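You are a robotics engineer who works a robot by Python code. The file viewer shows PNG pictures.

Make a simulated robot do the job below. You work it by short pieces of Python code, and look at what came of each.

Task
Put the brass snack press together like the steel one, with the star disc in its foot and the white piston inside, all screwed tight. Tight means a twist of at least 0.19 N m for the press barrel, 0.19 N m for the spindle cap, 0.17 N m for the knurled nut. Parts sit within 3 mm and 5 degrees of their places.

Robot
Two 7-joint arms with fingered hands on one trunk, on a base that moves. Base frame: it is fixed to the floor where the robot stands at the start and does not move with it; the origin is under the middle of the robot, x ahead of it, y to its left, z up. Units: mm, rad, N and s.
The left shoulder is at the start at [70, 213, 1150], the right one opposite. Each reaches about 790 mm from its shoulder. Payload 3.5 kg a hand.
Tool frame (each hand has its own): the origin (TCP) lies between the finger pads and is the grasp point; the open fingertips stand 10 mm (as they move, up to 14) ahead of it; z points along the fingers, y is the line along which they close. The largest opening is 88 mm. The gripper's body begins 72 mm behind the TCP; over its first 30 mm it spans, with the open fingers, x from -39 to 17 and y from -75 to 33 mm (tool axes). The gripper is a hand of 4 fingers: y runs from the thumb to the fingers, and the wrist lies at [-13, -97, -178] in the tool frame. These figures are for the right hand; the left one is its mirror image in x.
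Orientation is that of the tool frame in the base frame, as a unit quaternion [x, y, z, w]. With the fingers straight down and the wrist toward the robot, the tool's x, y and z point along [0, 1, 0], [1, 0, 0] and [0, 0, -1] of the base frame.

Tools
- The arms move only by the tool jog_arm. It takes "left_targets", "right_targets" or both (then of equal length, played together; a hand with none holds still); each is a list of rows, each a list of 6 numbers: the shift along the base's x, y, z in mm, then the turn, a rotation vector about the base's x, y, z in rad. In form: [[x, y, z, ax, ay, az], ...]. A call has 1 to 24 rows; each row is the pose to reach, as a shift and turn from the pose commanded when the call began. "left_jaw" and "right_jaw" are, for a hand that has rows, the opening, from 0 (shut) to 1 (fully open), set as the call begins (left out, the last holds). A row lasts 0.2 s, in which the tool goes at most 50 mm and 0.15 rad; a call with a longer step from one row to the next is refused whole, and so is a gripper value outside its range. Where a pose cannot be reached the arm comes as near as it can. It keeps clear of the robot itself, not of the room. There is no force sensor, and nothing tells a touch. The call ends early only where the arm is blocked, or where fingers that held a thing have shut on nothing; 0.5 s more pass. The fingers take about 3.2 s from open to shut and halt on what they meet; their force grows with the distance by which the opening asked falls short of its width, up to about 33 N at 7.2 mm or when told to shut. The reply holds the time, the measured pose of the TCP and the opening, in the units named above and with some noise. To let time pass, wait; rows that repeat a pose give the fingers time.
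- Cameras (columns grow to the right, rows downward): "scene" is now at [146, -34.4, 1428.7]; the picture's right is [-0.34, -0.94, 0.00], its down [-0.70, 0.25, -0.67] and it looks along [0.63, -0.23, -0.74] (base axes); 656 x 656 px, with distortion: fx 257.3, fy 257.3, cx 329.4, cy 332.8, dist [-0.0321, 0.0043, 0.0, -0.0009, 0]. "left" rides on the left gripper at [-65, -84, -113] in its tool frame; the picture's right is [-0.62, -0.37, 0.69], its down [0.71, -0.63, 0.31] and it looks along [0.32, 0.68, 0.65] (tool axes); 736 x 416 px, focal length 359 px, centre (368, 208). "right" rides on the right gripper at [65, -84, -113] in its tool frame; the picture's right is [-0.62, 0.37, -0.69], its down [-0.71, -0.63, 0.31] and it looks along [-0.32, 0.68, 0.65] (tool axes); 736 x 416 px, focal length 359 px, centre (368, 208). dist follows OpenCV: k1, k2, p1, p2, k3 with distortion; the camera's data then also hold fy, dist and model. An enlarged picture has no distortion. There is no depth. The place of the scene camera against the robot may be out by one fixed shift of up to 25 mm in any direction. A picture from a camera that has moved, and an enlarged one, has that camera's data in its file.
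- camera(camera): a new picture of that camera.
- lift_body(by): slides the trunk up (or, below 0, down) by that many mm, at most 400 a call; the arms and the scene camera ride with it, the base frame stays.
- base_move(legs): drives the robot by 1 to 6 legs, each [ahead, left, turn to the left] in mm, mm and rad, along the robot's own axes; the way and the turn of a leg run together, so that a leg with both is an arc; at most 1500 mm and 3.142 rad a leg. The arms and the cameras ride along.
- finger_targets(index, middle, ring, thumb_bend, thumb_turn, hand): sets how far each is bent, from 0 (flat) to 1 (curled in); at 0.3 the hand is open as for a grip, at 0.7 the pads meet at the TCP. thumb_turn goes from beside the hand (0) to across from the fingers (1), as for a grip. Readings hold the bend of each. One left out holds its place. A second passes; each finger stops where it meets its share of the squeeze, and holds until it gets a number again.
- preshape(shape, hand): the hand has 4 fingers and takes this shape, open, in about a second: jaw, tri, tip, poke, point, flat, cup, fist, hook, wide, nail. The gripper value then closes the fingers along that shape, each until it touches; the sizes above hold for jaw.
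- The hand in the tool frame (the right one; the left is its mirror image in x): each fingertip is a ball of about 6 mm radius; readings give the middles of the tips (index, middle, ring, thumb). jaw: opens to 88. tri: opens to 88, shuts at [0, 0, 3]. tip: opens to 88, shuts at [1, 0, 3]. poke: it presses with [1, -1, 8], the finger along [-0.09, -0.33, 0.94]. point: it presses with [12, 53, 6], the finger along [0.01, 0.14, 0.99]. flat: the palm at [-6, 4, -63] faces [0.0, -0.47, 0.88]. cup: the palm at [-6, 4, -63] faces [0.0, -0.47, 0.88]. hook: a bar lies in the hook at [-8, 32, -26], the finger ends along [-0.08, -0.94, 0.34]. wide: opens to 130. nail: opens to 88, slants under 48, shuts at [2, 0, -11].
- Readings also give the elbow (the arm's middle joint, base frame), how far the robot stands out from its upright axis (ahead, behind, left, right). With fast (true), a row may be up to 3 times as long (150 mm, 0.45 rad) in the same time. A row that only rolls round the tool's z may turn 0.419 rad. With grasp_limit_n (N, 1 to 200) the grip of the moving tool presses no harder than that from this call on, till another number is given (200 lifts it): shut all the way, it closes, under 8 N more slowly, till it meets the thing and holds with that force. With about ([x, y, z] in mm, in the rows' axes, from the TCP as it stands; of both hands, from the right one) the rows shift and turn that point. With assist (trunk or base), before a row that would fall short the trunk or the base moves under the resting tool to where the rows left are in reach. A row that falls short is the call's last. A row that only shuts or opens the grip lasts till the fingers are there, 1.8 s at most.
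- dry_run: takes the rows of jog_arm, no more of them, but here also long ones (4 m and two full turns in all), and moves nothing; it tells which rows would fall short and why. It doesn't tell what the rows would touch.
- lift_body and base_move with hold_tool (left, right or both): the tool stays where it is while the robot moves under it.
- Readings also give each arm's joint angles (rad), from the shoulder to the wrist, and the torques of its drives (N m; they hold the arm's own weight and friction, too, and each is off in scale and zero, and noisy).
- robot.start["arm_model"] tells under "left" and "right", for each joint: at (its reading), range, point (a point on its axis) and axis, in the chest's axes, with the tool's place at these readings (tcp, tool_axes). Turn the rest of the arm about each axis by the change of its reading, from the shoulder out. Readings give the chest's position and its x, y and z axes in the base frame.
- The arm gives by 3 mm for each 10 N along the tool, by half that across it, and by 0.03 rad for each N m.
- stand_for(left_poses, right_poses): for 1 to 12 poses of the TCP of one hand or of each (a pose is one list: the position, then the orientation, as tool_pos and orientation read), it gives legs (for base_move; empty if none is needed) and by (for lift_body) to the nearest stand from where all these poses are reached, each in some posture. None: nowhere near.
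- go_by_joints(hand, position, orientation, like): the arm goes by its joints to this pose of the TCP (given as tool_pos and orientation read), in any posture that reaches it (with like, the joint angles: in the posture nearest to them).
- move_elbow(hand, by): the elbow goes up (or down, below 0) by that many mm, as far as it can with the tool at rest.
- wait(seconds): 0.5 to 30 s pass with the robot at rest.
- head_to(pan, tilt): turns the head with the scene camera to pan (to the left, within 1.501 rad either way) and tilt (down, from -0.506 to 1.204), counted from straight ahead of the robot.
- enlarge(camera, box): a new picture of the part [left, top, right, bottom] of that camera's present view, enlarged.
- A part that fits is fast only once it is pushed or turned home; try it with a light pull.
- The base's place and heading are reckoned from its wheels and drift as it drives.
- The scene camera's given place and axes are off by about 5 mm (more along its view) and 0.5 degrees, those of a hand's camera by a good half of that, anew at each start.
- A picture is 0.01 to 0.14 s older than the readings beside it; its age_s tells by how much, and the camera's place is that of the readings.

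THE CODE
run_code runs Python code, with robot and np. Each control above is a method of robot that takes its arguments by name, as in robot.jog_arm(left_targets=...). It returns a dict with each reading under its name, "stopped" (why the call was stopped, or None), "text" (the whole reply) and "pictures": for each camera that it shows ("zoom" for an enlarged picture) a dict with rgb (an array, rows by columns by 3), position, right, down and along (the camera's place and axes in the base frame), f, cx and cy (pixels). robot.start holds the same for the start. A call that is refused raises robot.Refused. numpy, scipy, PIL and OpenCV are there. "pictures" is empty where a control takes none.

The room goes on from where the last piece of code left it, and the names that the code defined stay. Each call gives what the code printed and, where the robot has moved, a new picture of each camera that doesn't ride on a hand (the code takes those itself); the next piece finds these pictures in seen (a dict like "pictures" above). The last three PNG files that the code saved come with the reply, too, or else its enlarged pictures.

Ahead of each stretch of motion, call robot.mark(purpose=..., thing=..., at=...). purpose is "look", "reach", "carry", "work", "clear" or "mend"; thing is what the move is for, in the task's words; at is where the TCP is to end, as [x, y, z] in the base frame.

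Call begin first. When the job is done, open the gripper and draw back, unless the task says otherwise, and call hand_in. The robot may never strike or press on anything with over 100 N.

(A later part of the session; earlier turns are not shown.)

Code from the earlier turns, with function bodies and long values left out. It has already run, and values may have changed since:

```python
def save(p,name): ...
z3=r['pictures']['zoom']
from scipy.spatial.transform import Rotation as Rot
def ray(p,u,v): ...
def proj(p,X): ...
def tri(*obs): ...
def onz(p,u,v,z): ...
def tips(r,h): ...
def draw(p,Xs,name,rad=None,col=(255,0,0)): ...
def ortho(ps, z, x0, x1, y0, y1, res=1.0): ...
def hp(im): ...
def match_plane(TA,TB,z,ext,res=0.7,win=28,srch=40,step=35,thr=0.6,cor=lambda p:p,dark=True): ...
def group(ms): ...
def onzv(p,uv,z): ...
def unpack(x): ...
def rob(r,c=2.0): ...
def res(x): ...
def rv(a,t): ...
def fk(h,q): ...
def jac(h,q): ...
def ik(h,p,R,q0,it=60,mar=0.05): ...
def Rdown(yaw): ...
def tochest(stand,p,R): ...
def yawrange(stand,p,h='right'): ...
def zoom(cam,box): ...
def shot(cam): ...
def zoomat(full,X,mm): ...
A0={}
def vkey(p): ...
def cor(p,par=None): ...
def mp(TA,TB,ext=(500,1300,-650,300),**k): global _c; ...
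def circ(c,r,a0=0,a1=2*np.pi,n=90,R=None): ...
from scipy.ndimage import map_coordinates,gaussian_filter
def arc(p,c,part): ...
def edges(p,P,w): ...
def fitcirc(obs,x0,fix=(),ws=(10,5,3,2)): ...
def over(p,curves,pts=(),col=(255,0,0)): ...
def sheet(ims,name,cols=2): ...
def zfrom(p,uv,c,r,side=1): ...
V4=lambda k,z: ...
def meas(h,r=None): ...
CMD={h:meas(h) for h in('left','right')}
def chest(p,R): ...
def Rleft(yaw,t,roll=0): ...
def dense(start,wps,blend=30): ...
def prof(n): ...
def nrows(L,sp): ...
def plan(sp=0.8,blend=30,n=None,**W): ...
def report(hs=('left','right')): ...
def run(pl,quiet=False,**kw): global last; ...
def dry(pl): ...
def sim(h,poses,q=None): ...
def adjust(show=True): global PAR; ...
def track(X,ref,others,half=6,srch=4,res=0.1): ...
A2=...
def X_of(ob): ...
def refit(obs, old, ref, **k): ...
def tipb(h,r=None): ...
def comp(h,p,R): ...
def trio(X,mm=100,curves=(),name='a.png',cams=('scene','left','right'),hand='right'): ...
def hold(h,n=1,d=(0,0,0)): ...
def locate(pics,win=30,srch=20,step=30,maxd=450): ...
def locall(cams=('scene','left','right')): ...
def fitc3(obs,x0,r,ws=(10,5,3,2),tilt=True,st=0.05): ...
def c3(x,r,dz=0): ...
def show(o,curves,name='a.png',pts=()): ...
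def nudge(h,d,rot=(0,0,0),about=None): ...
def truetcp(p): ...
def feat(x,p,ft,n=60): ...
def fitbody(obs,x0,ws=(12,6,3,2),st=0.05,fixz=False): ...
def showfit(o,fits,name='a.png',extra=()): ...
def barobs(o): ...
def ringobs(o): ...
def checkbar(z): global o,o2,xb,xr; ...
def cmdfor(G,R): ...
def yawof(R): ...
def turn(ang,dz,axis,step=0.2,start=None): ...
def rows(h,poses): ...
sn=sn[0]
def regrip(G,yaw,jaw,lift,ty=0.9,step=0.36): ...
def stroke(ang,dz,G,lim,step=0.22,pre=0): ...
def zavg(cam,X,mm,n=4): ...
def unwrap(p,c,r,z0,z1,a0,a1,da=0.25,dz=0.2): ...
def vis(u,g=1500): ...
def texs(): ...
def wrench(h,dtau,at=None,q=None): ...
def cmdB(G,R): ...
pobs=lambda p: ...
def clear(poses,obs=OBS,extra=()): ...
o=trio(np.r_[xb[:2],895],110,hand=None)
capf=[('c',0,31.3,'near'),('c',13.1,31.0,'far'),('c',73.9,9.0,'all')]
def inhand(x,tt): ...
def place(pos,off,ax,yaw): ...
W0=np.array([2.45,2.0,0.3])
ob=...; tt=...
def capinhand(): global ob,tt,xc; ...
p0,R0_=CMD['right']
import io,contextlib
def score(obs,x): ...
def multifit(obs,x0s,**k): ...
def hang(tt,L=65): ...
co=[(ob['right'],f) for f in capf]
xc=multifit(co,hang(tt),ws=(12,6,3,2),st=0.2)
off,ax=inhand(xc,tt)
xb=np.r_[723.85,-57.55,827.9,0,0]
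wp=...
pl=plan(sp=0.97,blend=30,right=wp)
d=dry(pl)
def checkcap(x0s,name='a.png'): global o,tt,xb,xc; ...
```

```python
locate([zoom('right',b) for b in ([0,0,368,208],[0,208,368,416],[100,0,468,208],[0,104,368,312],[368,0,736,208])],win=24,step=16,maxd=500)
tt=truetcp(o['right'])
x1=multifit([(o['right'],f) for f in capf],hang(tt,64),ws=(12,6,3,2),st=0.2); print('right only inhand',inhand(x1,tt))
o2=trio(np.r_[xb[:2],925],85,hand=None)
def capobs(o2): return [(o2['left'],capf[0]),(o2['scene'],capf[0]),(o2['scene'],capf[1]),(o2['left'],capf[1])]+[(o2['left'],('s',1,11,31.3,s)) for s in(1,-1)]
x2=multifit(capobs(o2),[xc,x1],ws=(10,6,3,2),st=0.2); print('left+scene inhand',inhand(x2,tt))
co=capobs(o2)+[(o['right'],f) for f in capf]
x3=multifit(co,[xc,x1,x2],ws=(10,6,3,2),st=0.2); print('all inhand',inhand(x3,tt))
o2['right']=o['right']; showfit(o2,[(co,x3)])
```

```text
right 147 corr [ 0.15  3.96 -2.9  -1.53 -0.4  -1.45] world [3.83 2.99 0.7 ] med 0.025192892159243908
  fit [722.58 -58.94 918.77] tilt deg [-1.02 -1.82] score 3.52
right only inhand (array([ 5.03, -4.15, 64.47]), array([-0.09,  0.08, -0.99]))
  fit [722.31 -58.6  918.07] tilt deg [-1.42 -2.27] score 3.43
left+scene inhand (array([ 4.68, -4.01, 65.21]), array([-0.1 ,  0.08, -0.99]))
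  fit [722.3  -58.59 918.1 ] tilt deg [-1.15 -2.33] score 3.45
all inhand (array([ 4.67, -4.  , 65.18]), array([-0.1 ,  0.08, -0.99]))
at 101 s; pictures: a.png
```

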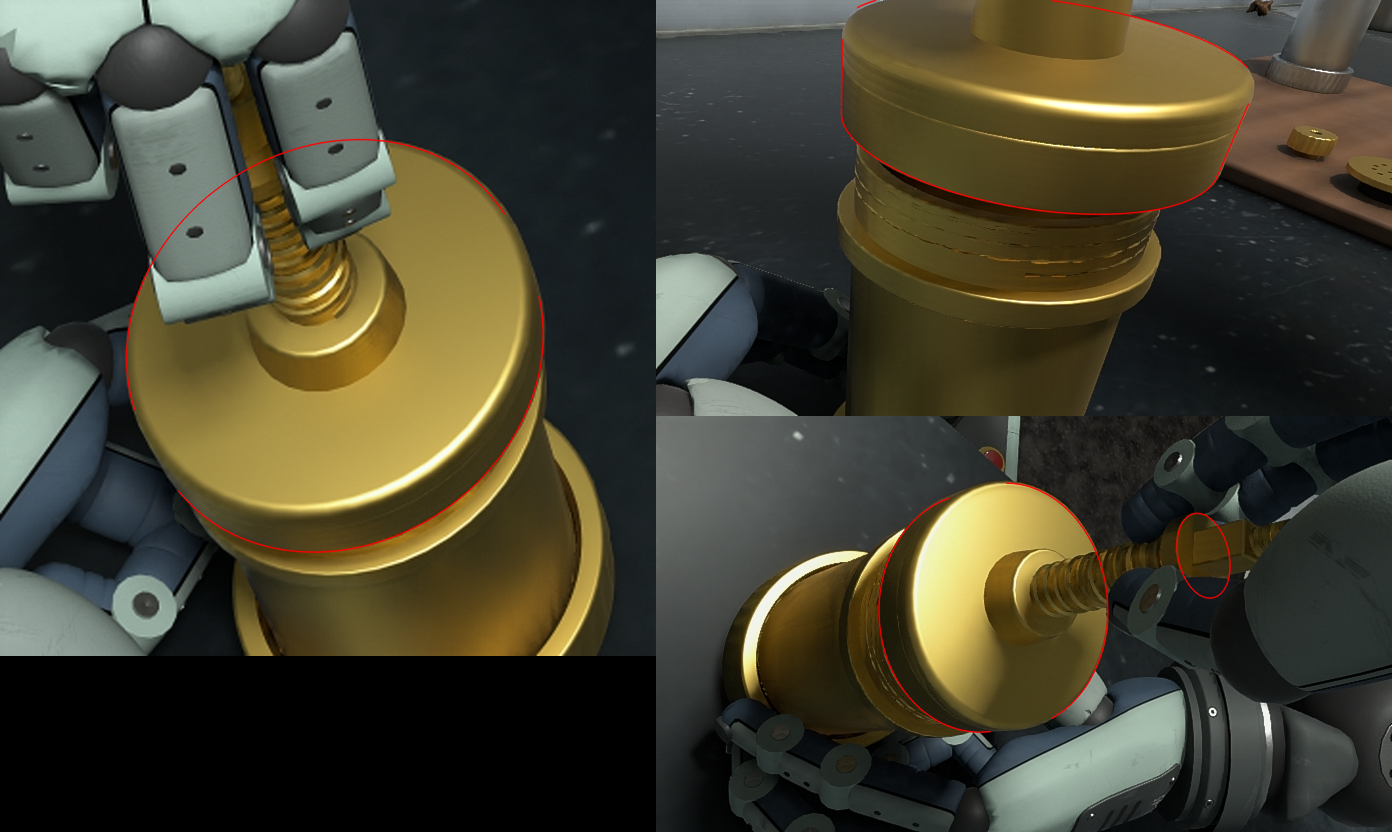

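```python
def locall(cams=('scene','left','right')):
    for c in cams:
        if c=='scene': locate([zoom('scene',b) for b in ([200,390,330,520],[210,300,340,430],[100,420,230,550])],maxd=700,step=45)
        elif c=='left': locate([zoom(c,[368,v,736,v+208]) for v in (0,208)],maxd=400)
        else: locate([zoom('right',b) for b in ([0,0,368,208],[0,208,368,416],[100,0,468,208],[0,104,368,312])],win=24,step=20,maxd=500)
def checkcap(x0s,name='a.png'):
    global o,xc,xb,tt
    o=trio(np.r_[xb[:2],915],90,hand=None); o['right']=zoomat(o['right_full'],np.r_[xb[:2],935],105); locall(); tt=truetcp(o['right'])
    co=capobs(o)+[(o['right'],f) for f in capf]
    bo=[(o[c],ft) for c in('scene','left','right') for ft in (('c',70.1,30.3,'near'),('s',45,62,26.95,1),('s',45,62,26.95,-1))]+[(o[c],('c',8.7,28.65,'near')) for c in('scene','right')]
    xc=multifit(co,hang(tt,64) if x0s is None else x0s,ws=(12,6,3,2),st=0.2); xb=fitbody(bo,np.r_[xb[:2],827.9],ws=(8,4,2),st=0.02,fixz=True)
    showfit(o,[(co,xc),(bo,xb)],name); off,ax=inhand(xc,tt); print('tcp',tt,'inhand',off,ax,'at tips',off+ax*(off[2]-3))
xc=x3
tgt=nudge('right',(723.75-xc[0]-0.4,-57.35-xc[1],-4.3),(-xc[3],-xc[4],0),about=CMD['right'][0]+(xc[:3]-tt))
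r=run(plan(n=3,right=[tgt]))
checkcap([np.r_[723.75,-57.35,914]])
```

```text
right t 102.4 pos [724.5 -60.1 978.3] err [-1.08 -0.01 -0.24] rot err mrad [ 1.05 -1.5   4.33] w 5.1 bend [0.7, 0.68, 1.0, 0.67, 1.0]
   tips [[7.6, 7.2, 3.0], [-7.9, 8.0, 4.3], [-21.4, -4.1, -54.6], [-0.7, -10.3, 1.6]]
   q [2.164, -0.052, 0.522, 1.34, -0.258, -1.487, -2.381] tau [15.01, 2.91, 2.07, -4.0, -0.47, -0.37, 0.0]
scene 163 corr [ 0.39  0.88 -0.7   0.14  0.47  0.41] world [-1.13 -0.38 -0.06] med 0.018612786197173496
left 68 corr [-0.13 -0.53 -0.93 -0.85  2.03  0.55] world [-0.32  0.34  0.98] med 0.029936423212725133
right 94 corr [ 1.64  4.24 -2.21 -2.77 -0.84  0.61] world [2.71 4.05 1.32] med 0.029432805524875958
  fit [724.02 -57.37 913.56] tilt deg [ 0.19 -0.45] score 3.53
  fit [724.13 -57.45 827.9 ] tilt deg [-0.69 -1.04] med 0.77
tcp [725.12 -58.61 978.82] inhand [ 5.07 -4.44 64.93] [-0.1   0.09 -0.99] at tips [-1.07  0.98  3.54]
at 102 s; pictures: scene, a.png
```

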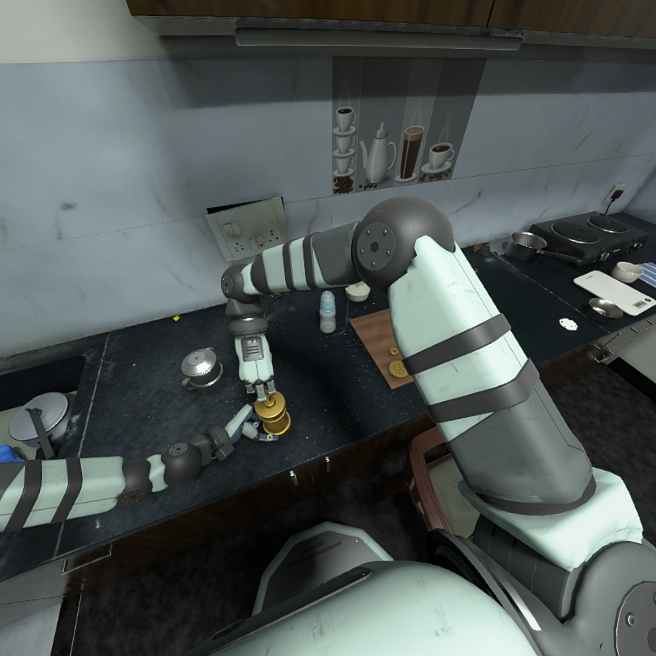

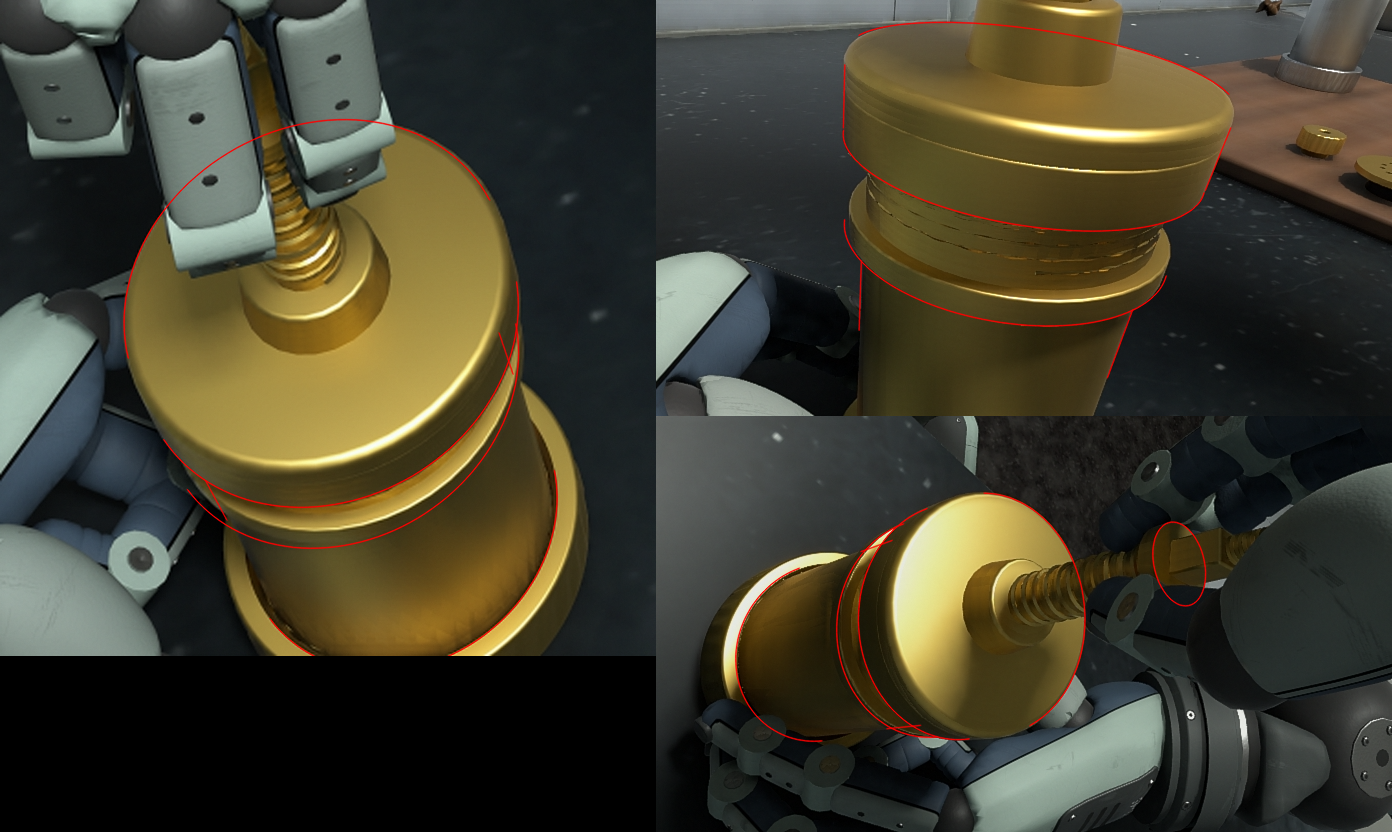

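```python
def checkcap(x0s,name='a.png'):
    global o,xc,xb,tt
    o=trio(np.r_[xb[:2],915],90,hand=None); o['right']=zoomat(o['right_full'],np.r_[xb[:2],935],105); locall(); tt=truetcp(o['right'])
    co=capobs(o)+[(o['right'],f) for f in capf]
    bo=[(o[c],ft) for c in('scene','left','right') for ft in (('s',45,62,26.95,1),('s',45,62,26.95,-1))]+[(o[c],('c',8.7,28.65,'near')) for c in('scene','right')]+[(o['left'],('c',69.2,30.0,'near'))]
    xc=multifit(co,hang(tt,64) if x0s is None else x0s,ws=(12,6,3,2),st=0.2); xb=fitbody(bo,np.r_[xb[:2],827.9],ws=(8,4,2),st=0.005,fixz=True)
    showfit(o,[(co,xc),(bo,xb)],name); off,ax=inhand(xc,tt); print('tcp',tt,'inhand',off,ax,'at tips',off+ax*(off[2]-3))
r=run(plan(n=4,right=[nudge('right',(-0.1,0,-7.8))]))
checkcap([np.r_[723.8,-57.4,z] for z in (906,908,910,912)])
```

```text
right t 103.2 pos [723.3 -61.4 973.3] err [-2.18 -1.31  2.56] rot err mrad [ 1.05 -1.5   4.33] w 5.1 bend [0.7, 0.68, 1.0, 0.67, 1.0]
   tips [[7.6, 7.2, 3.0], [-7.9, 8.0, 4.3], [-21.4, -4.1, -54.6], [0.6, -8.8, 3.1]]
   q [2.154, -0.058, 0.511, 1.337, -0.264, -1.478, -2.386] tau [12.89, 1.95, 1.0, -4.16, -0.19, -0.14, 0.01]
scene 162 corr [ 0.3   0.77 -0.58 -0.06  0.44  0.38] world [-0.97 -0.29 -0.08] med 0.017048665440259028
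left 67 corr [-0.1  -0.54 -0.82 -0.95  2.04  0.46] world [-0.24  0.27  0.92] med 0.023115258236584137
right 94 corr [ 0.14  3.73 -2.63 -2.74  1.63 -1.71] world [3.52 2.86 0.54] med 0.03599763336963341
  fit [723.61 -57.22 908.48] tilt deg [-0.   -0.34] score 3.47
  fit [724.07 -57.28 827.9 ] tilt deg [-0.23 -0.54] med 0.4
tcp [725.49 -58.34 973.29] inhand [ 4.94 -3.62 64.56] [-0.1   0.08 -0.99] at tips [-1.33  1.61  3.54]
at 103 s; pictures: scene, a.png
```

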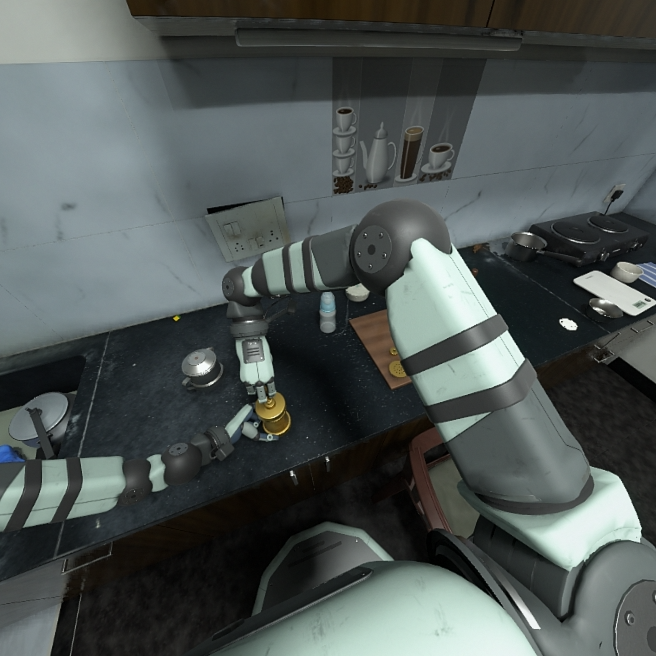

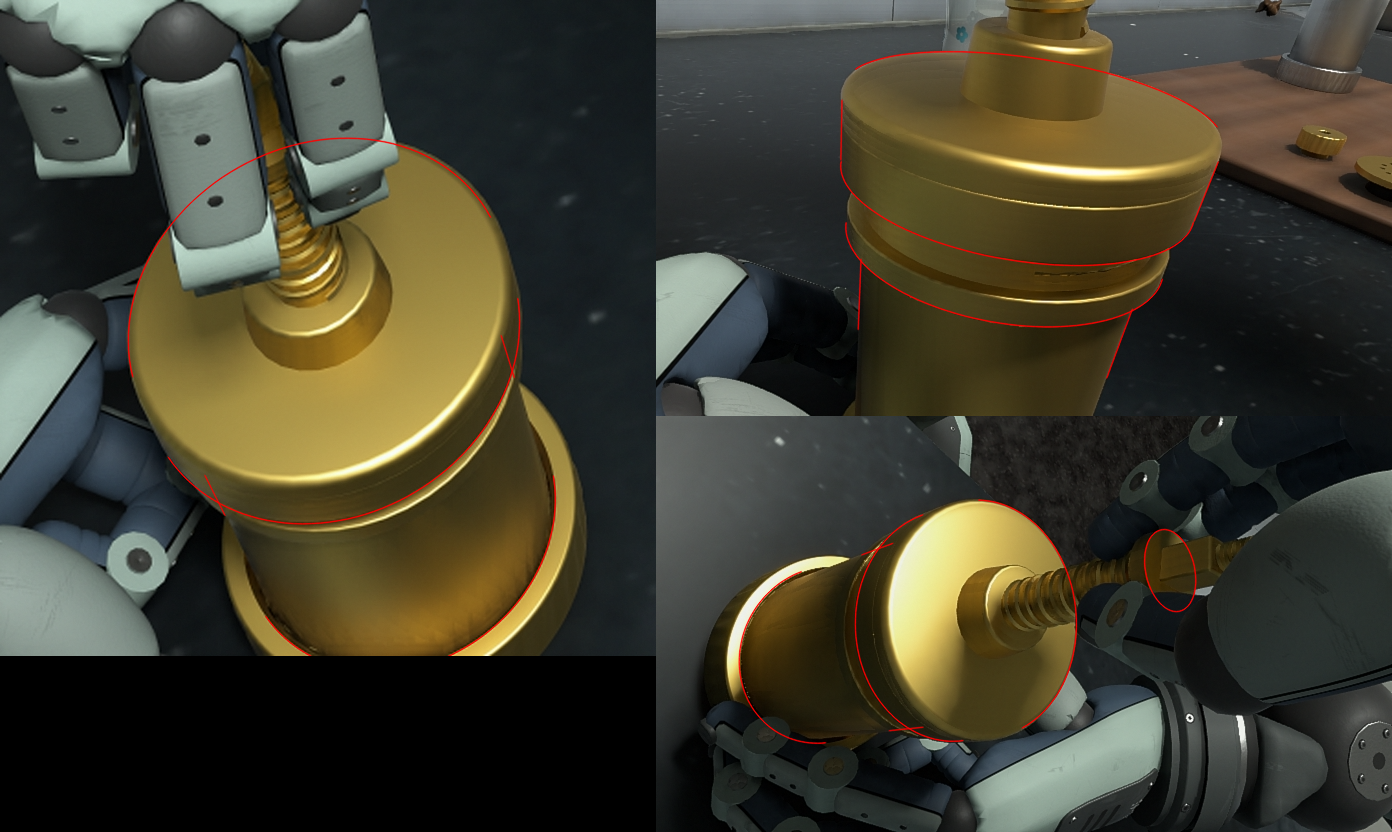

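```python
def gm(p):
    if 'gm' not in p:
        g=gaussian_filter(p['rgb'].astype(float),(1.2,1.2,0)); p['gm']=np.sqrt((np.gradient(g,axis=0)**2+np.gradient(g,axis=1)**2).sum(2))
    return p['gm']
def sqlines(p,c,ang,h=3.9,z0=73.9,z1=87.3):
    cam=cor(p)['position']; a=np.radians(ang)+np.arange(4)*np.pi/2; C=np.c_[np.cos(a+np.pi/4),np.sin(a+np.pi/4),0*a]*h*2**.5+c[:3]; L=[]
    for i in range(4):
        A,B=C[i-1],C[i]
        if (cam-(A+B)/2)@[np.cos(a[i]),np.sin(a[i]),0]>0:
            L+=[np.linspace(A+[0,0,z],B+[0,0,z],15) for z in(z0,z1)]+[np.linspace(X+[0,0,z0],X+[0,0,z1],15) for X in(A,B)]
    return L
def sqangle(c,name='b.png',cams=('scene','right')):
    ps=[zoomat(shot(k),c[:3]+[0,0,82],50 if k=='scene' else 35) for k in cams]; out=[]; ims=[]
    for p in ps:
        best=(-1,)
        for ang in np.arange(0,90,1.5):
            P=np.vstack(sqlines(p,c,ang)); uv=proj(cor(p),P)
            for du in range(-10,11,2):
                for dv in range(-10,11,2):
                    s=np.sqrt(map_coordinates(gm(p),[uv[:,1]+dv,uv[:,0]+du],order=1)).mean()
                    if s>best[0]: best=(s,ang,du,dv)
        print(p['cam'],'square angle',best); out.append(best[1]); q=dict(p); q['cx']+=best[2]; q['cy']+=best[3]; ims.append(over(q,sqlines(p,c,best[1])))
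    sheet(ims,name); return out
sqangle(xc)
pl={'right':turn(-np.radians(180),-0.7,np.array([721.9,-58.9]),0.149)}; print(len(pl['right'])); d=dry(pl)
if 'every row is in reach' in d['text'] and len(pl['right'])<=24:
    robot.mark(purpose='work',thing='spindle cap',at=[float(v) for v in pl['right'][-1][0]])
    r=run(pl); checkcap([np.r_[723.8,-57.4,z] for z in (906.5,908.5)]); sqangle(xc,'c.png')
```

```text
scene square angle (np.float64(2.8472465596200194), np.float64(58.5), 10, -10)
right square angle (np.float64(2.165041361900299), np.float64(40.5), 6, -2)
24
every row is in reach
right fingertips at the last pose, as now bent (base frame): [[722.0, -49.0, 967.0], [727.0, -64.0, 967.0], [713.0, -75.0, 1026.0], [709.0, -61.0, 967.0]]
right t 108.5 pos [719.1 -59.3 971.5] err [ 0.78 -1.59  1.46] rot err mrad [ 6.28 -9.21 -0.5 ] w 4.2 bend [0.71, 0.7, 1.0, 0.68, 1.0]
   tips [[6.9, 3.1, 1.7], [-7.3, 5.9, 3.5], [-21.4, -4.1, -54.6], [2.1, -4.7, 1.3]]
   q [2.531, -0.229, 0.977, 2.166, 1.002, 0.072, 0.707] tau [7.38, 4.48, 0.87, -1.52, 0.73, -0.6, -0.01]
scene 36 corr [ 0.37  0.83 -0.65  0.03  0.46  0.4 ] world [-1.06 -0.36 -0.07] med 0.016485307833924046
left 63 corr [-1.82 -0.16 -0.09 -0.5   0.85  0.98] world [ 0.57  1.74 -0.  ] med 0.01479037212255722
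right 1259 corr [ 0.77 -1.01  1.49 -0.68  0.39  0.56] world [1.93 0.27 0.07] med 0.021514085736315667
  fit [723.04 -59.64 909.42] tilt deg [-0.74 -3.05] score 1.61
  fit [724.   -59.22 827.9 ] tilt deg [-1.64  0.75] med 1.0
tcp [720.28 -55.95 972.33] inhand [ 1.79 -4.05 62.92] [-0.07  0.04 -1.  ] at tips [-2.41 -1.45  3.2 ]
scene square angle (np.float64(1.2560390031490407), np.float64(46.5), -8, -4)
right square angle (np.float64(1.2955086104123874), np.float64(3.0), 10, 10)
at 108 s; pictures: scene, b.png, a.png, c.png
```

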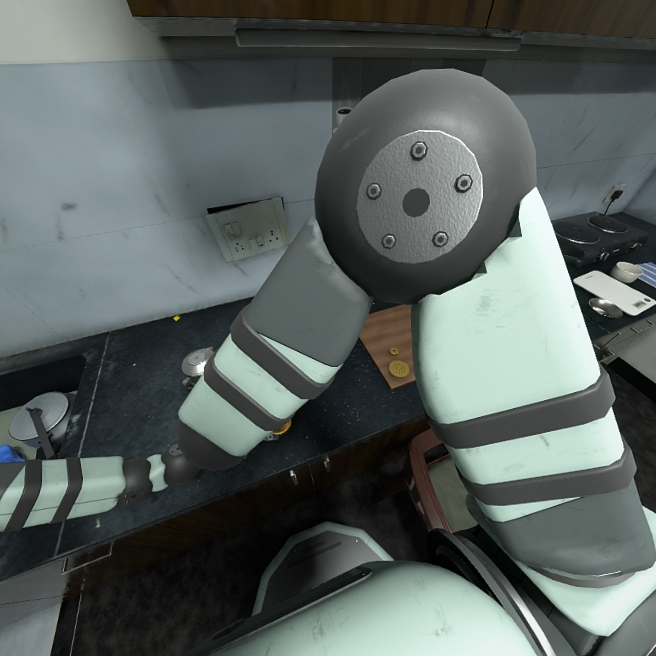

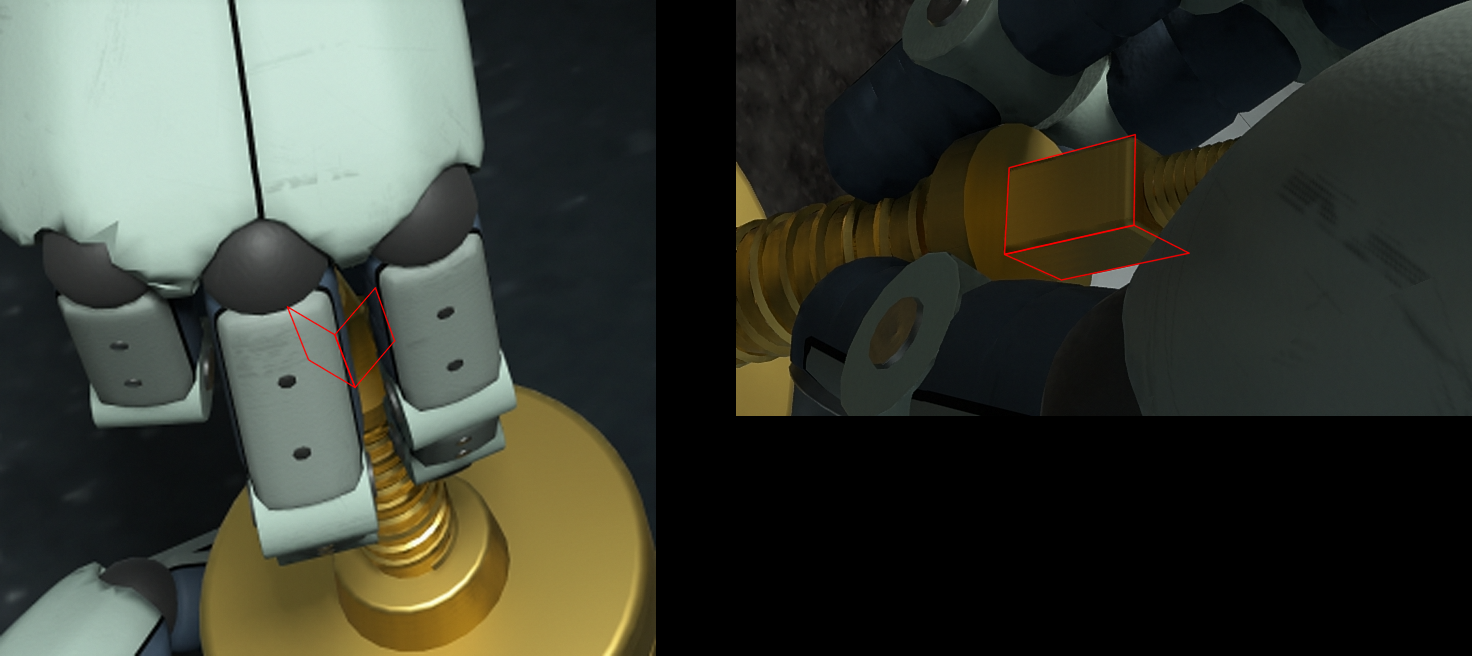

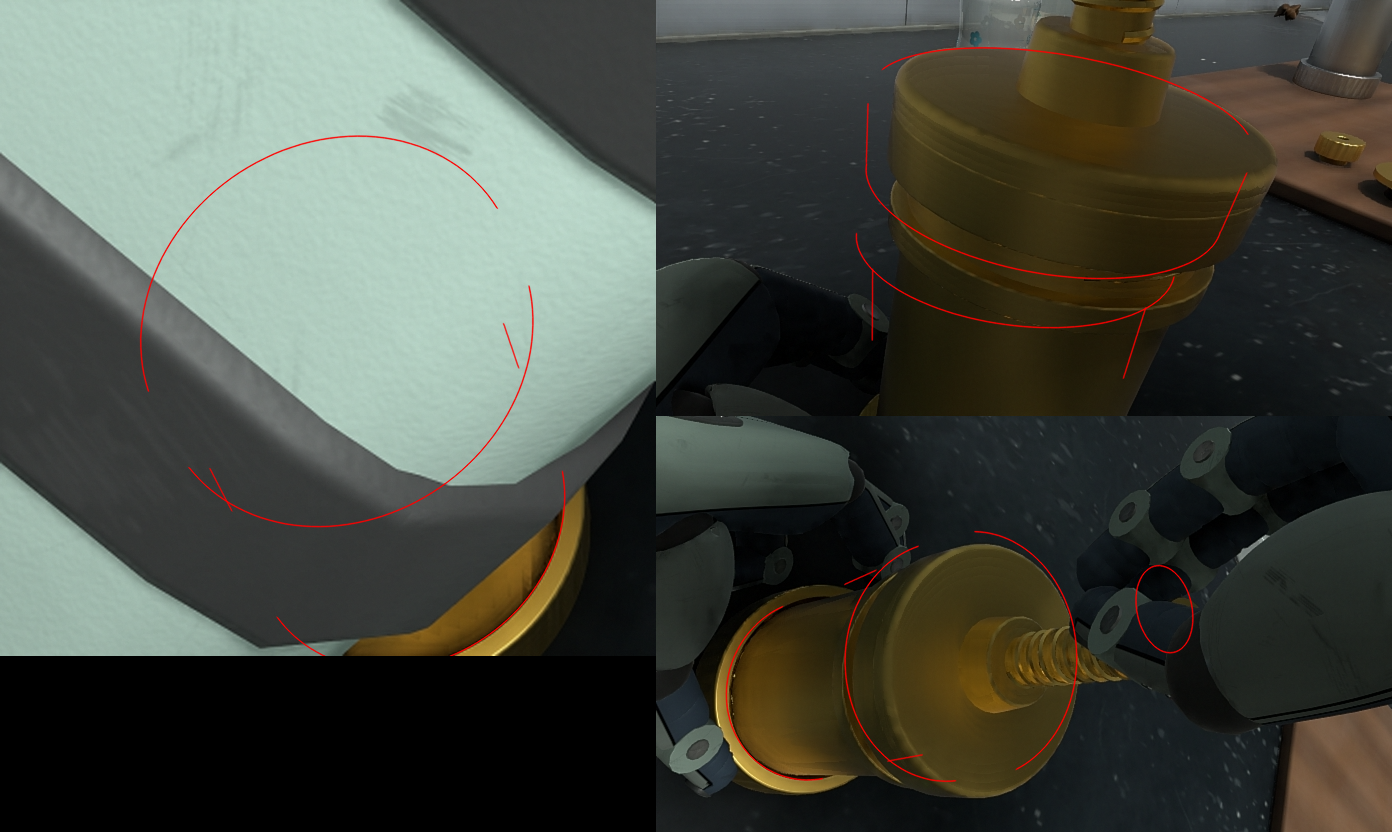

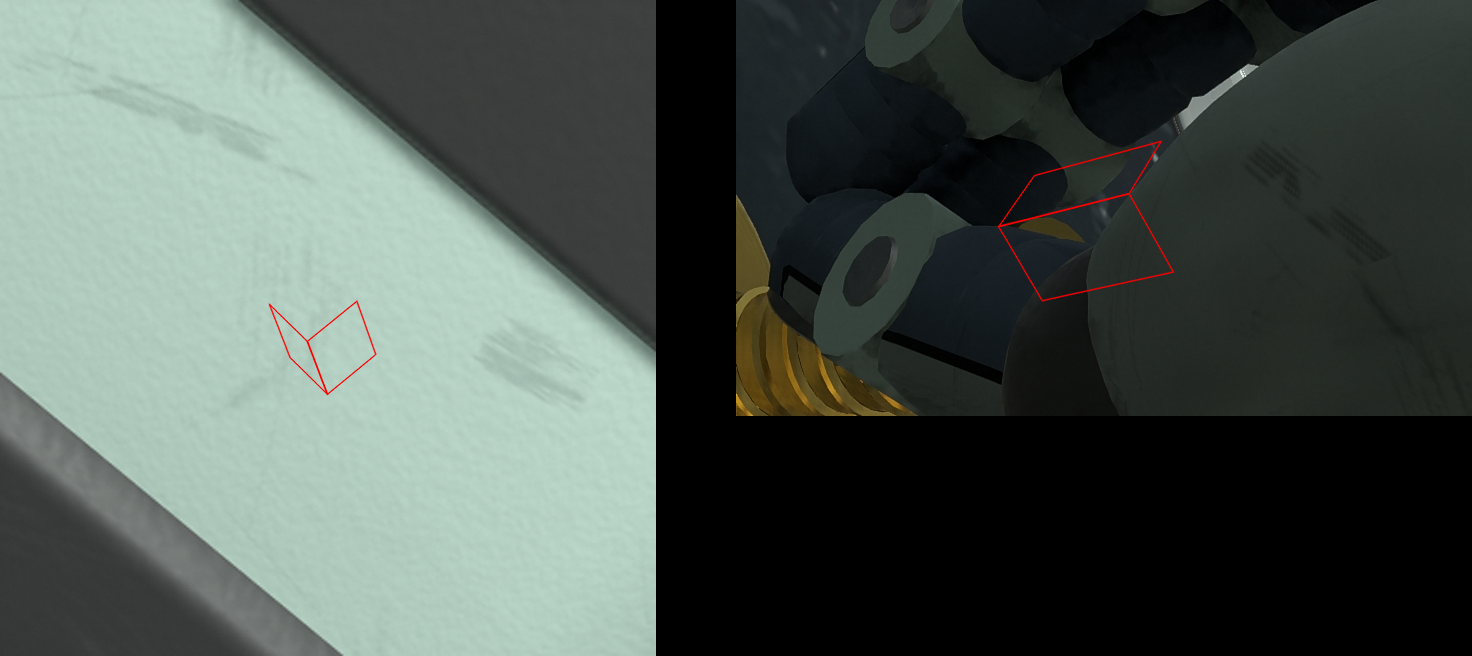

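```python
report(['left'])
def pressobs(o,zc):
    # origin: barrel bottom; zc: cap bottom above it
    return [(o[c],('s',30,62,26.95,s)) for c in('left','right') for s in(1,-1)]+[(o[c],('c',8.7,28.65,'near')) for c in('scene','right')]+[(o['left'],('s',zc+1,zc+11,31.3,s)) for s in(1,-1)]+[(o[c],f) for c in('left','right') for f in(('c',zc,31.3,'near'),('c',zc+13.1,31,'far'))]
po=pressobs(o,80)
x=multifit(po,[np.r_[723,-59,829.5,a,b] for a in(0.02,0.04,0.06) for b in(-0.06,-0.03,0)],ws=(12,6,3,2),st=0.5)
showfit(o,[(po,x)]); Rx=Rot.from_rotvec([*x[3:],0]).as_matrix()
for z in (142,152,178): print(z,meas('right')[1].T@(x[:3]+Rx[:,2]*z-tt))
```

```text
left t 108.5 pos [720.2 -57.  835.4] err [1.53 0.42 3.35] rot err mrad [-6.14 -9.8  -1.36] w 57.1 bend [0.39, 0.41, 1.0, 0.51, 1.0]
   tips [[-7.1, 38.6, 5.1], [6.0, 37.0, 4.1], [20.9, -2.7, -55.1], [0.3, -33.4, 3.0]]
   q [1.56, 0.613, 0.628, 1.97, -0.515, 0.258, -0.675] tau [11.67, 2.53, 2.26, 0.32, -0.38, 0.44, 0.08]
  fit [724.08 -58.41 830.38] tilt deg [ 3.14 -2.08] score 3.5
142 [-9.51 -3.98  0.81]
152 [-10.9   -3.56  -9.08]
178 [-14.53  -2.47 -34.81]
at 108 s; pictures: a.png
```

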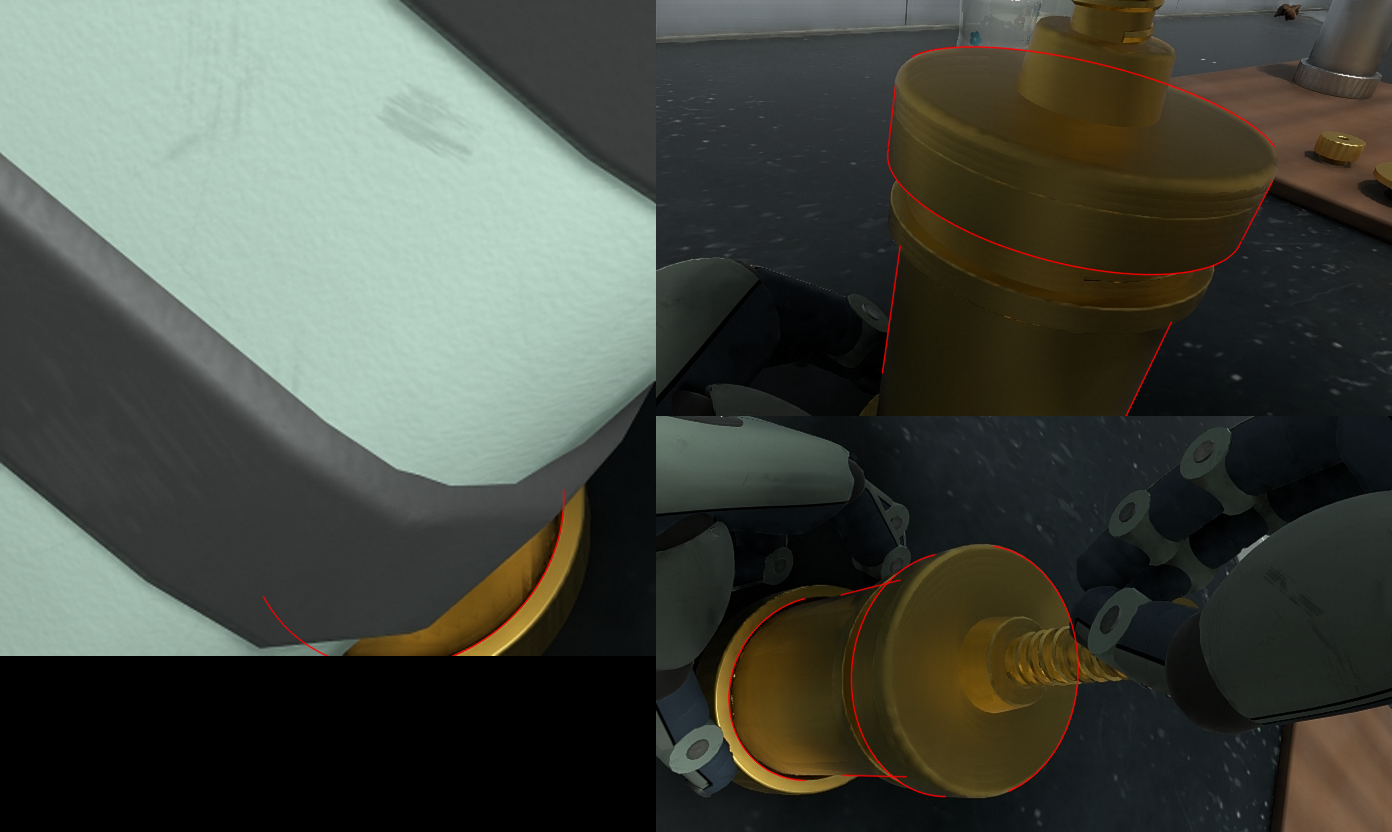

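```python
robot.mark(purpose='mend',thing='spindle cap',at=[float(v) for v in CMD['right'][0]])
r=run(hold('right',2,(1,-1,1.5)),right_jaw=0.88,grasp_limit_n=200)
xb=np.r_[723.85,-57.55,827.9,0,0]
def checkpress(zs,name='a.png',sq=True):
    global o,xb,xc,tt
    o=trio(np.r_[xb[:2],885],125,hand=None); locall(); tt=truetcp(o['right'])
    bo=[(o[c],('s',25,62,26.95,s)) for c in('left','right') for s in(1,-1)]+[(o[c],('c',8.7,28.65,'near')) for c in('scene','right')]
    xb=fitbody(bo,np.r_[xb[:2],827.9],ws=(12,6,4,2),st=0.02,fixz=True)
    o['left2']=zoomat(o['left_full'],np.r_[xb[:2],912],65)
    co=[(o['left2'],('s',1,11,31.3,s)) for s in(1,-1)]+[(o[c],f) for c in('left2','right') for f in capf[:2]]
    xc=multifit(co,[np.r_[xb[:2],z] for z in zs],ws=(12,6,3,2),st=0.02)
    showfit(dict(o,left=o['left2']),[(co,xc),(bo,xb)],name); print('tcp',tt)
    if sq: return sqangle(xc,cams=('right',))
checkpress((906.5,908,909.5))
def Rtilt(yaw,t=32): return Rdown(np.radians(yaw))@rv([0,1,0],np.radians(t))
TIP=np.array([0,-0.7,2.7])
def rimpose(yaw,z,t=32): R=Rtilt(yaw,t); return np.r_[xc[:2],z+6.7]-W0-R@TIP,R
for y1,y0 in ((150,-30),(160,-40)):
    dry({'right':[rimpose(y,xc[2]) for y in list(np.linspace(15,y1,6))[1:]+list(np.linspace(y1,y0,13))[1:]]})
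q=None
for y in list(range(20,166,15))+list(range(140,-51,-15)):
    q,e,el=sim('right',[rimpose(y,xc[2])],q); print(y,q,e,el)
```

```text
right t 109.3 pos [717.3 -59.  971. ] err [-2.02 -0.29 -0.54] rot err mrad [-0.05 -4.34 -1.01] w 77.9 bend [0.35, 0.37, 0.96, 0.35, 0.98]
   tips [[7.4, 41.1, 5.7], [-6.6, 41.9, 4.3], [-20.9, -6.0, -46.7], [0.3, -44.4, 3.9]]
   q [2.531, -0.227, 0.977, 2.166, 1.0, 0.066, 0.703] tau [8.54, 5.15, 1.03, -3.07, 0.73, 0.27, -0.01]
scene 36 corr [ 0.39  0.79 -0.59 -0.01  0.32  0.42] world [-0.99 -0.38 -0.09] med 0.0164300519262966
left 73 corr [-0.77 -0.54  0.1  -0.29  1.94 -0.71] world [0.63 0.64 0.28] med 0.020486686790352798
right 1222 corr [ 0.09  0.43  0.67 -0.88  2.86  0.49] world [ 0.41 -0.54 -0.42] med 0.02701193236777001
  fit [724.52 -57.5  827.9 ] tilt deg [-0.42 -0.8 ] med 0.26
  fit [723.98 -57.38 908.25] tilt deg [-0.33 -0.52] score 3.72
tcp [719.8  -56.98 971.83]
right square angle (np.float64(2.1321868397325257), np.float64(69.0), 6, 6)
every row is in reach
right fingertips at the last pose, as now bent (base frame): [[760.0, -75.0, 916.0], [755.0, -86.0, 910.0], [694.0, -96.0, 945.0], [683.0, -38.0, 914.0]]
every row is in reach
right fingertips at the last pose, as now bent (base frame): [[757.0, -81.0, 916.0], [750.0, -91.0, 910.0], [688.0, -90.0, 945.0], [687.0, -32.0, 914.0]]
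20 [2.12 0.43 0.74 2.32 0.34 0.69 0.12] 0.0002 [ 314.43 -316.21  126.18]
35 [ 2.08  0.56  0.7   2.24  0.14  0.42 -0.32] 0.0 [ 304.71 -351.57  109.53]
50 [ 2.06  0.58  0.69  2.11  0.05  0.11 -0.56] 0.0 [ 303.47 -358.31  103.17]
65 [ 2.04  0.54  0.68  1.96  0.01 -0.19 -0.74] 0.0 [ 310.46 -348.9    99.76]
80 [ 2.01  0.47  0.68  1.8  -0.02 -0.48 -0.88] 0.0 [ 322.33 -328.42   96.04]
95 [ 1.97  0.36  0.68  1.63 -0.05 -0.75 -1.01] 0.0 [ 335.39 -299.74   90.76]
110 [ 1.94  0.24  0.66  1.45 -0.07 -1.   -1.13] 0.0 [ 346.55 -265.13   83.64]
125 [ 1.9   0.11  0.63  1.28 -0.11 -1.23 -1.26] 0.0 [ 353.61 -227.06   74.77]
140 [ 1.87 -0.03  0.58  1.13 -0.16 -1.43 -1.38] 0.0 [ 355.51 -188.52   64.58]
155 [ 1.84 -0.15  0.51  1.   -0.22 -1.6  -1.49] 0.0 [ 352.44 -152.51   54.23]
140 [ 1.87 -0.03  0.58  1.13 -0.15 -1.43 -1.38] 0.0 [ 355.5  -188.52   64.61]
125 [ 1.9   0.11  0.64  1.28 -0.09 -1.23 -1.27] 0.0 [ 353.63 -227.4    74.61]
110 [ 1.93  0.25  0.68  1.45 -0.04 -1.   -1.15] 0.0 [ 346.61 -266.51   82.53]
95 [ 1.96  0.38  0.71  1.63 -0.01 -0.75 -1.03] 0.0 [ 335.34 -302.64   87.98]
80 [ 1.99  0.49  0.72  1.8   0.02 -0.48 -0.9 ] 0.0 [ 322.01 -332.84   91.27]
65 [ 2.02  0.57  0.73  1.96  0.06 -0.19 -0.76] 0.0 [ 309.83 -354.55   93.12]
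50 [ 2.03  0.61  0.74  2.11  0.1   0.11 -0.58] 0.0 [ 302.69 -364.91   95.04]
35 [ 2.05  0.59  0.75  2.24  0.18  0.42 -0.33] 0.0 [ 304.22 -359.02  100.4 ]
20 [2.08 0.46 0.79 2.32 0.38 0.69 0.1 ] 0.0 [ 315.34 -324.78  116.61]
5 [2.14 0.17 0.84 2.36 0.8  0.8  0.87] 0.0001 [ 324.82 -240.19  144.13]
-10 [ 2.18 -0.13  0.9   2.33  1.16  0.65  1.55] 0.0 [ 314.78 -151.79  151.79]
-25 [ 2.22 -0.31  0.94  2.25  1.28  0.39  1.89] 0.0001 [295.71 -99.19 151.79]
-40 [ 2.23 -0.35  0.97  2.12  1.32  0.13  2.07] 0.0925 [288.66 -87.98 153.51]
at 109 s; pictures: scene, a.png, b.png
```

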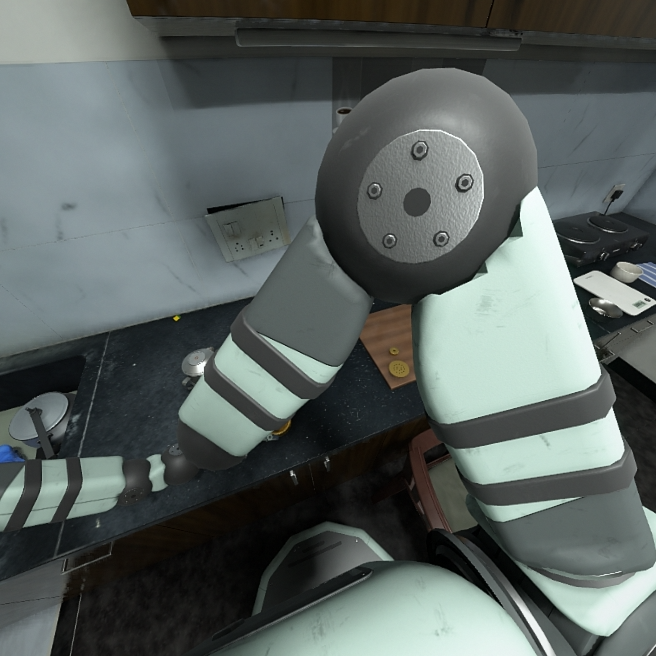

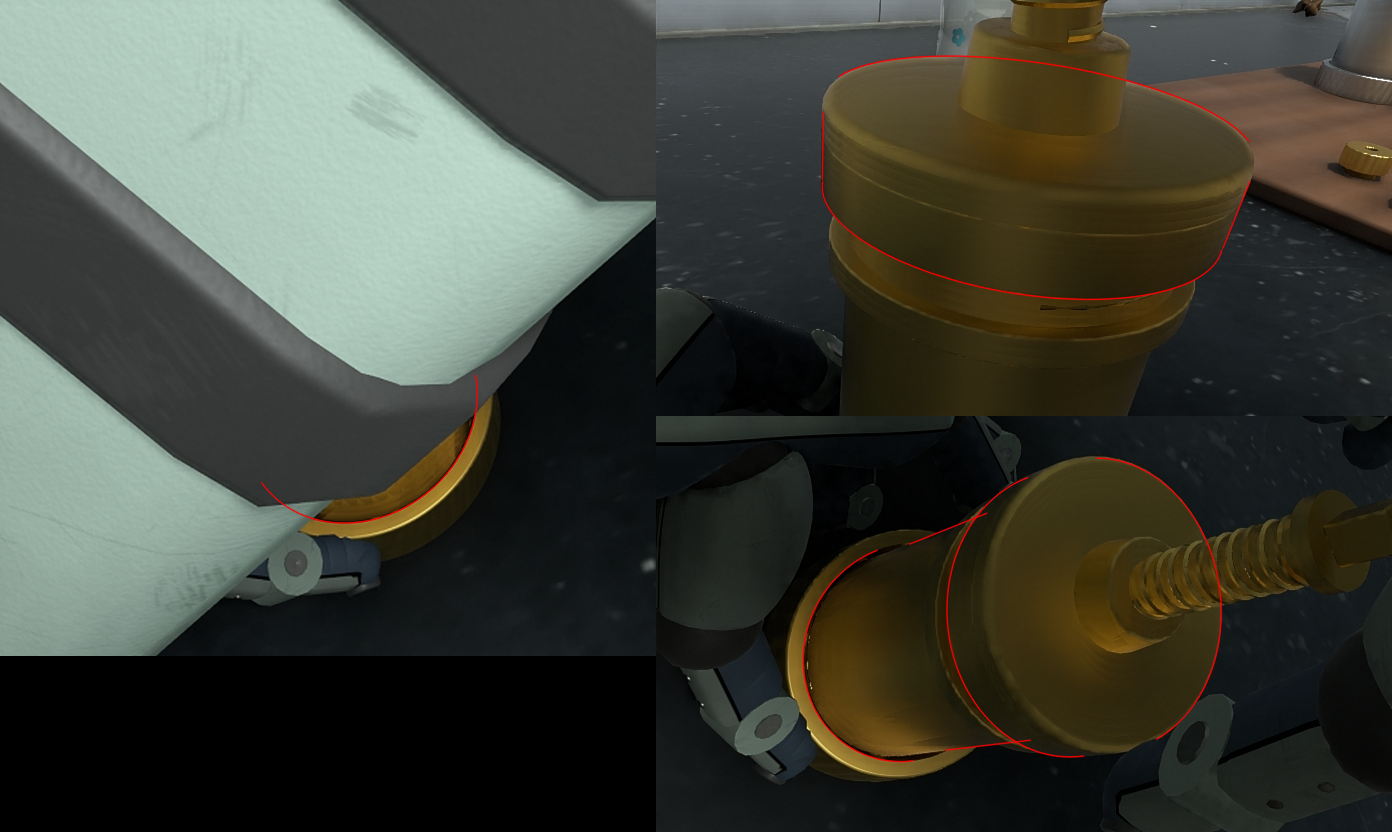

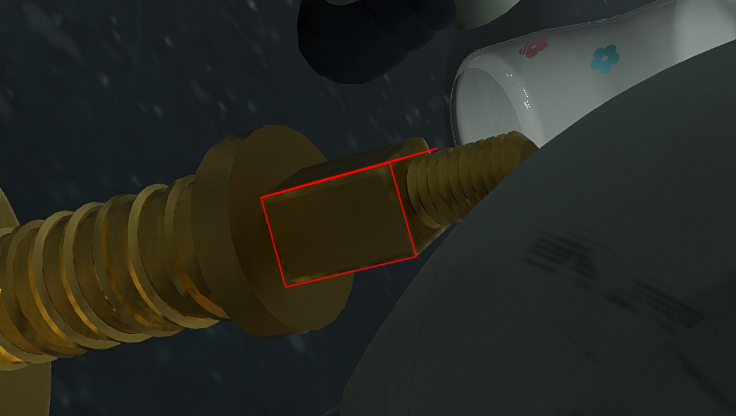

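```python
stv=[z3,A0['r_steel'],A2['s_steel']]
xs_=multifit([(p,f) for p in stv for f in capf[:2]],[np.r_[sn[:2],z] for z in(913,915,917)],ws=(6,3,2),st=0.002)
xf_=multifit([(p,f) for p in stv[:2]+[A2['l_board']] for f in (('c',0,28.65,'near'),('c',-16,32.6,'near'))],[np.r_[sn[:2],z] for z in(848,849)],ws=(6,3,2),st=0.002)
print('steel cap bottom above foot top',xs_[2]-xf_[2],'-> seat',836.6+xs_[2]-xf_[2])
wp=[rimpose(50,xc[2]+52,14),rimpose(90,xc[2]+36,30),rimpose(125,xc[2]+14,32),rimpose(155,xc[2]+1,32)]
pl=plan(sp=0.97,blend=100,right=wp); print(len(pl['right']))
for p,R in pl['right'][::2]: print([np.round(R.T@(np.r_[xc[:2],xc[2]+z]-p-W0)) for z in(13,72,98)])
d=dry(pl)
```

```text
fit [1084.32 -523.12  915.66] tilt deg [-0.03 -0.2 ] score 3.75
  fit [1082.27 -522.33  848.72] tilt deg [ 0.01 -0.04] score 3.88
steel cap bottom above foot top 66.94702290344537 -> seat 903.5470229034453
21
[array([ 3., -2., 50.]), array([-2.,  2., -8.]), array([ -4.,   4., -34.])]
[array([-2., -1., 50.]), array([-1.,  1., -9.]), array([ -0.,   2., -35.])]
[array([-7., -0., 48.]), array([  1.,  -0., -10.]), array([  5.,  -0., -36.])]
[array([-12.,   0.,  44.]), array([  4.,  -1., -13.]), array([ 11.,  -1., -38.])]
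[array([-14.,   0.,  38.]), array([  8.,  -1., -17.]), array([ 18.,  -2., -41.])]
[array([-14.,  -0.,  30.]), array([ 13.,  -1., -22.]), array([ 25.,  -2., -45.])]
[array([-12.,  -1.,  22.]), array([ 18.,  -1., -29.]), array([ 31.,  -1., -51.])]
[array([-7., -1., 14.]), array([ 24.,  -1., -36.]), array([ 37.,  -1., -59.])]
[array([-3., -1.,  7.]), array([ 29.,  -1., -43.]), array([ 42.,  -1., -66.])]
[array([ 1., -1.,  1.]), array([ 33.,  -1., -49.]), array([ 46.,  -1., -72.])]
[array([ 3., -1., -2.]), array([ 34.,  -1., -52.]), array([ 48.,  -1., -74.])]
every row is in reach
right fingertips at the last pose, as now bent (base frame): [[680.0, -49.0, 917.0], [684.0, -37.0, 911.0], [744.0, -22.0, 946.0], [760.0, -78.0, 915.0]]
at 109 s; pictures: scene
```

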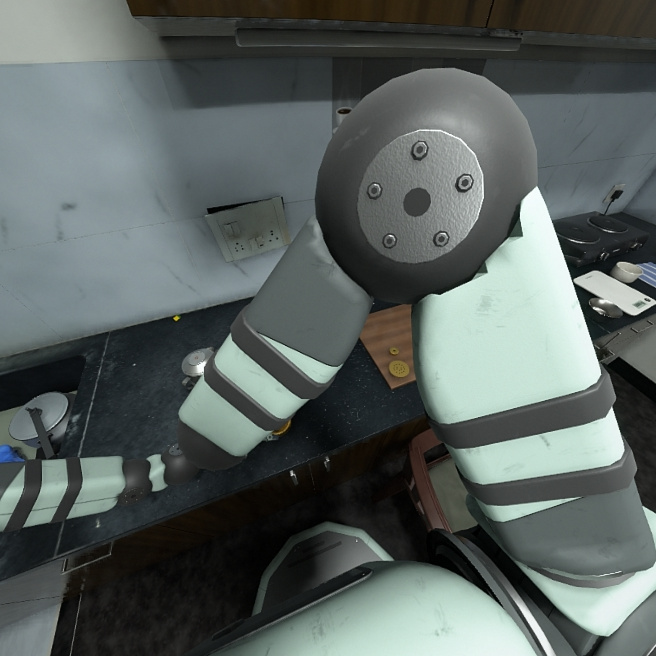

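```python
robot.mark(purpose='reach',thing='spindle cap',at=[float(v) for v in pl['right'][-1][0]])
r=run(pl); report(['left']); checkpress((907,908.3),sq=False)
Rm=meas('right')[1]; print('grip centre',tt+Rm@TIP,'want',xc[:3]+[0,0,6.7]); 
sheet([o['scene'],o['right_full'],o['left_full']],'b.png')
```

```text
right t 114.0 pos [721.1 -58.4 917.6] err [-0.4  -0.62 -0.34] rot err mrad [2.76 1.16 2.83] w 77.6 bend [0.35, 0.35, 0.95, 0.36, 0.98]
   tips [[7.4, 41.1, 5.7], [-6.3, 43.9, 2.4], [-20.9, -6.0, -46.7], [0.5, -45.0, 2.1]]
   q [1.866, -0.152, 0.517, 1.031, -0.18, -1.581, -1.531] tau [14.35, 1.36, 2.02, -4.01, -0.22, -0.39, 0.03]
left t 114.0 pos [719.6 -56.5 833.4] err [0.93 0.92 1.35] rot err mrad [-3.81 -5.9  -0.07] w 56.9 bend [0.39, 0.41, 1.0, 0.51, 0.99]
   tips [[-6.3, 38.9, 5.2], [6.0, 37.0, 4.1], [20.9, -2.7, -55.1], [0.3, -33.4, 3.0]]
   q [1.562, 0.616, 0.625, 1.972, -0.513, 0.258, -0.675] tau [12.45, 0.85, 3.96, 1.72, -1.7, 0.04, 0.14]
scene 135 corr [ 0.37  0.83 -0.77  0.03  0.56  0.36] world [-1.14 -0.36  0.02] med 0.020126922161302352
left 67 corr [ 0.11 -0.47 -0.5   0.1   0.13 -1.37] world [-0.11 -0.01  0.69] med 0.026318109895501113
right 48 corr [ 1.64  4.19 -0.94 -2.48  1.95 -0.67] world [ 3.86  1.95 -1.56] med 0.04817513644378619
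  fit [724.49 -57.24 827.9 ] tilt deg [ 0.01 -0.68] med 0.28
  fit [723.97 -57.46 908.22] tilt deg [-0.14 -0.51] score 2.98
tcp [721.86 -56.33 917.67]
grip centre [721.89 -57.92 915.37] want [723.97 -57.46 914.92]
at 114 s; pictures: scene, a.png, b.png
```

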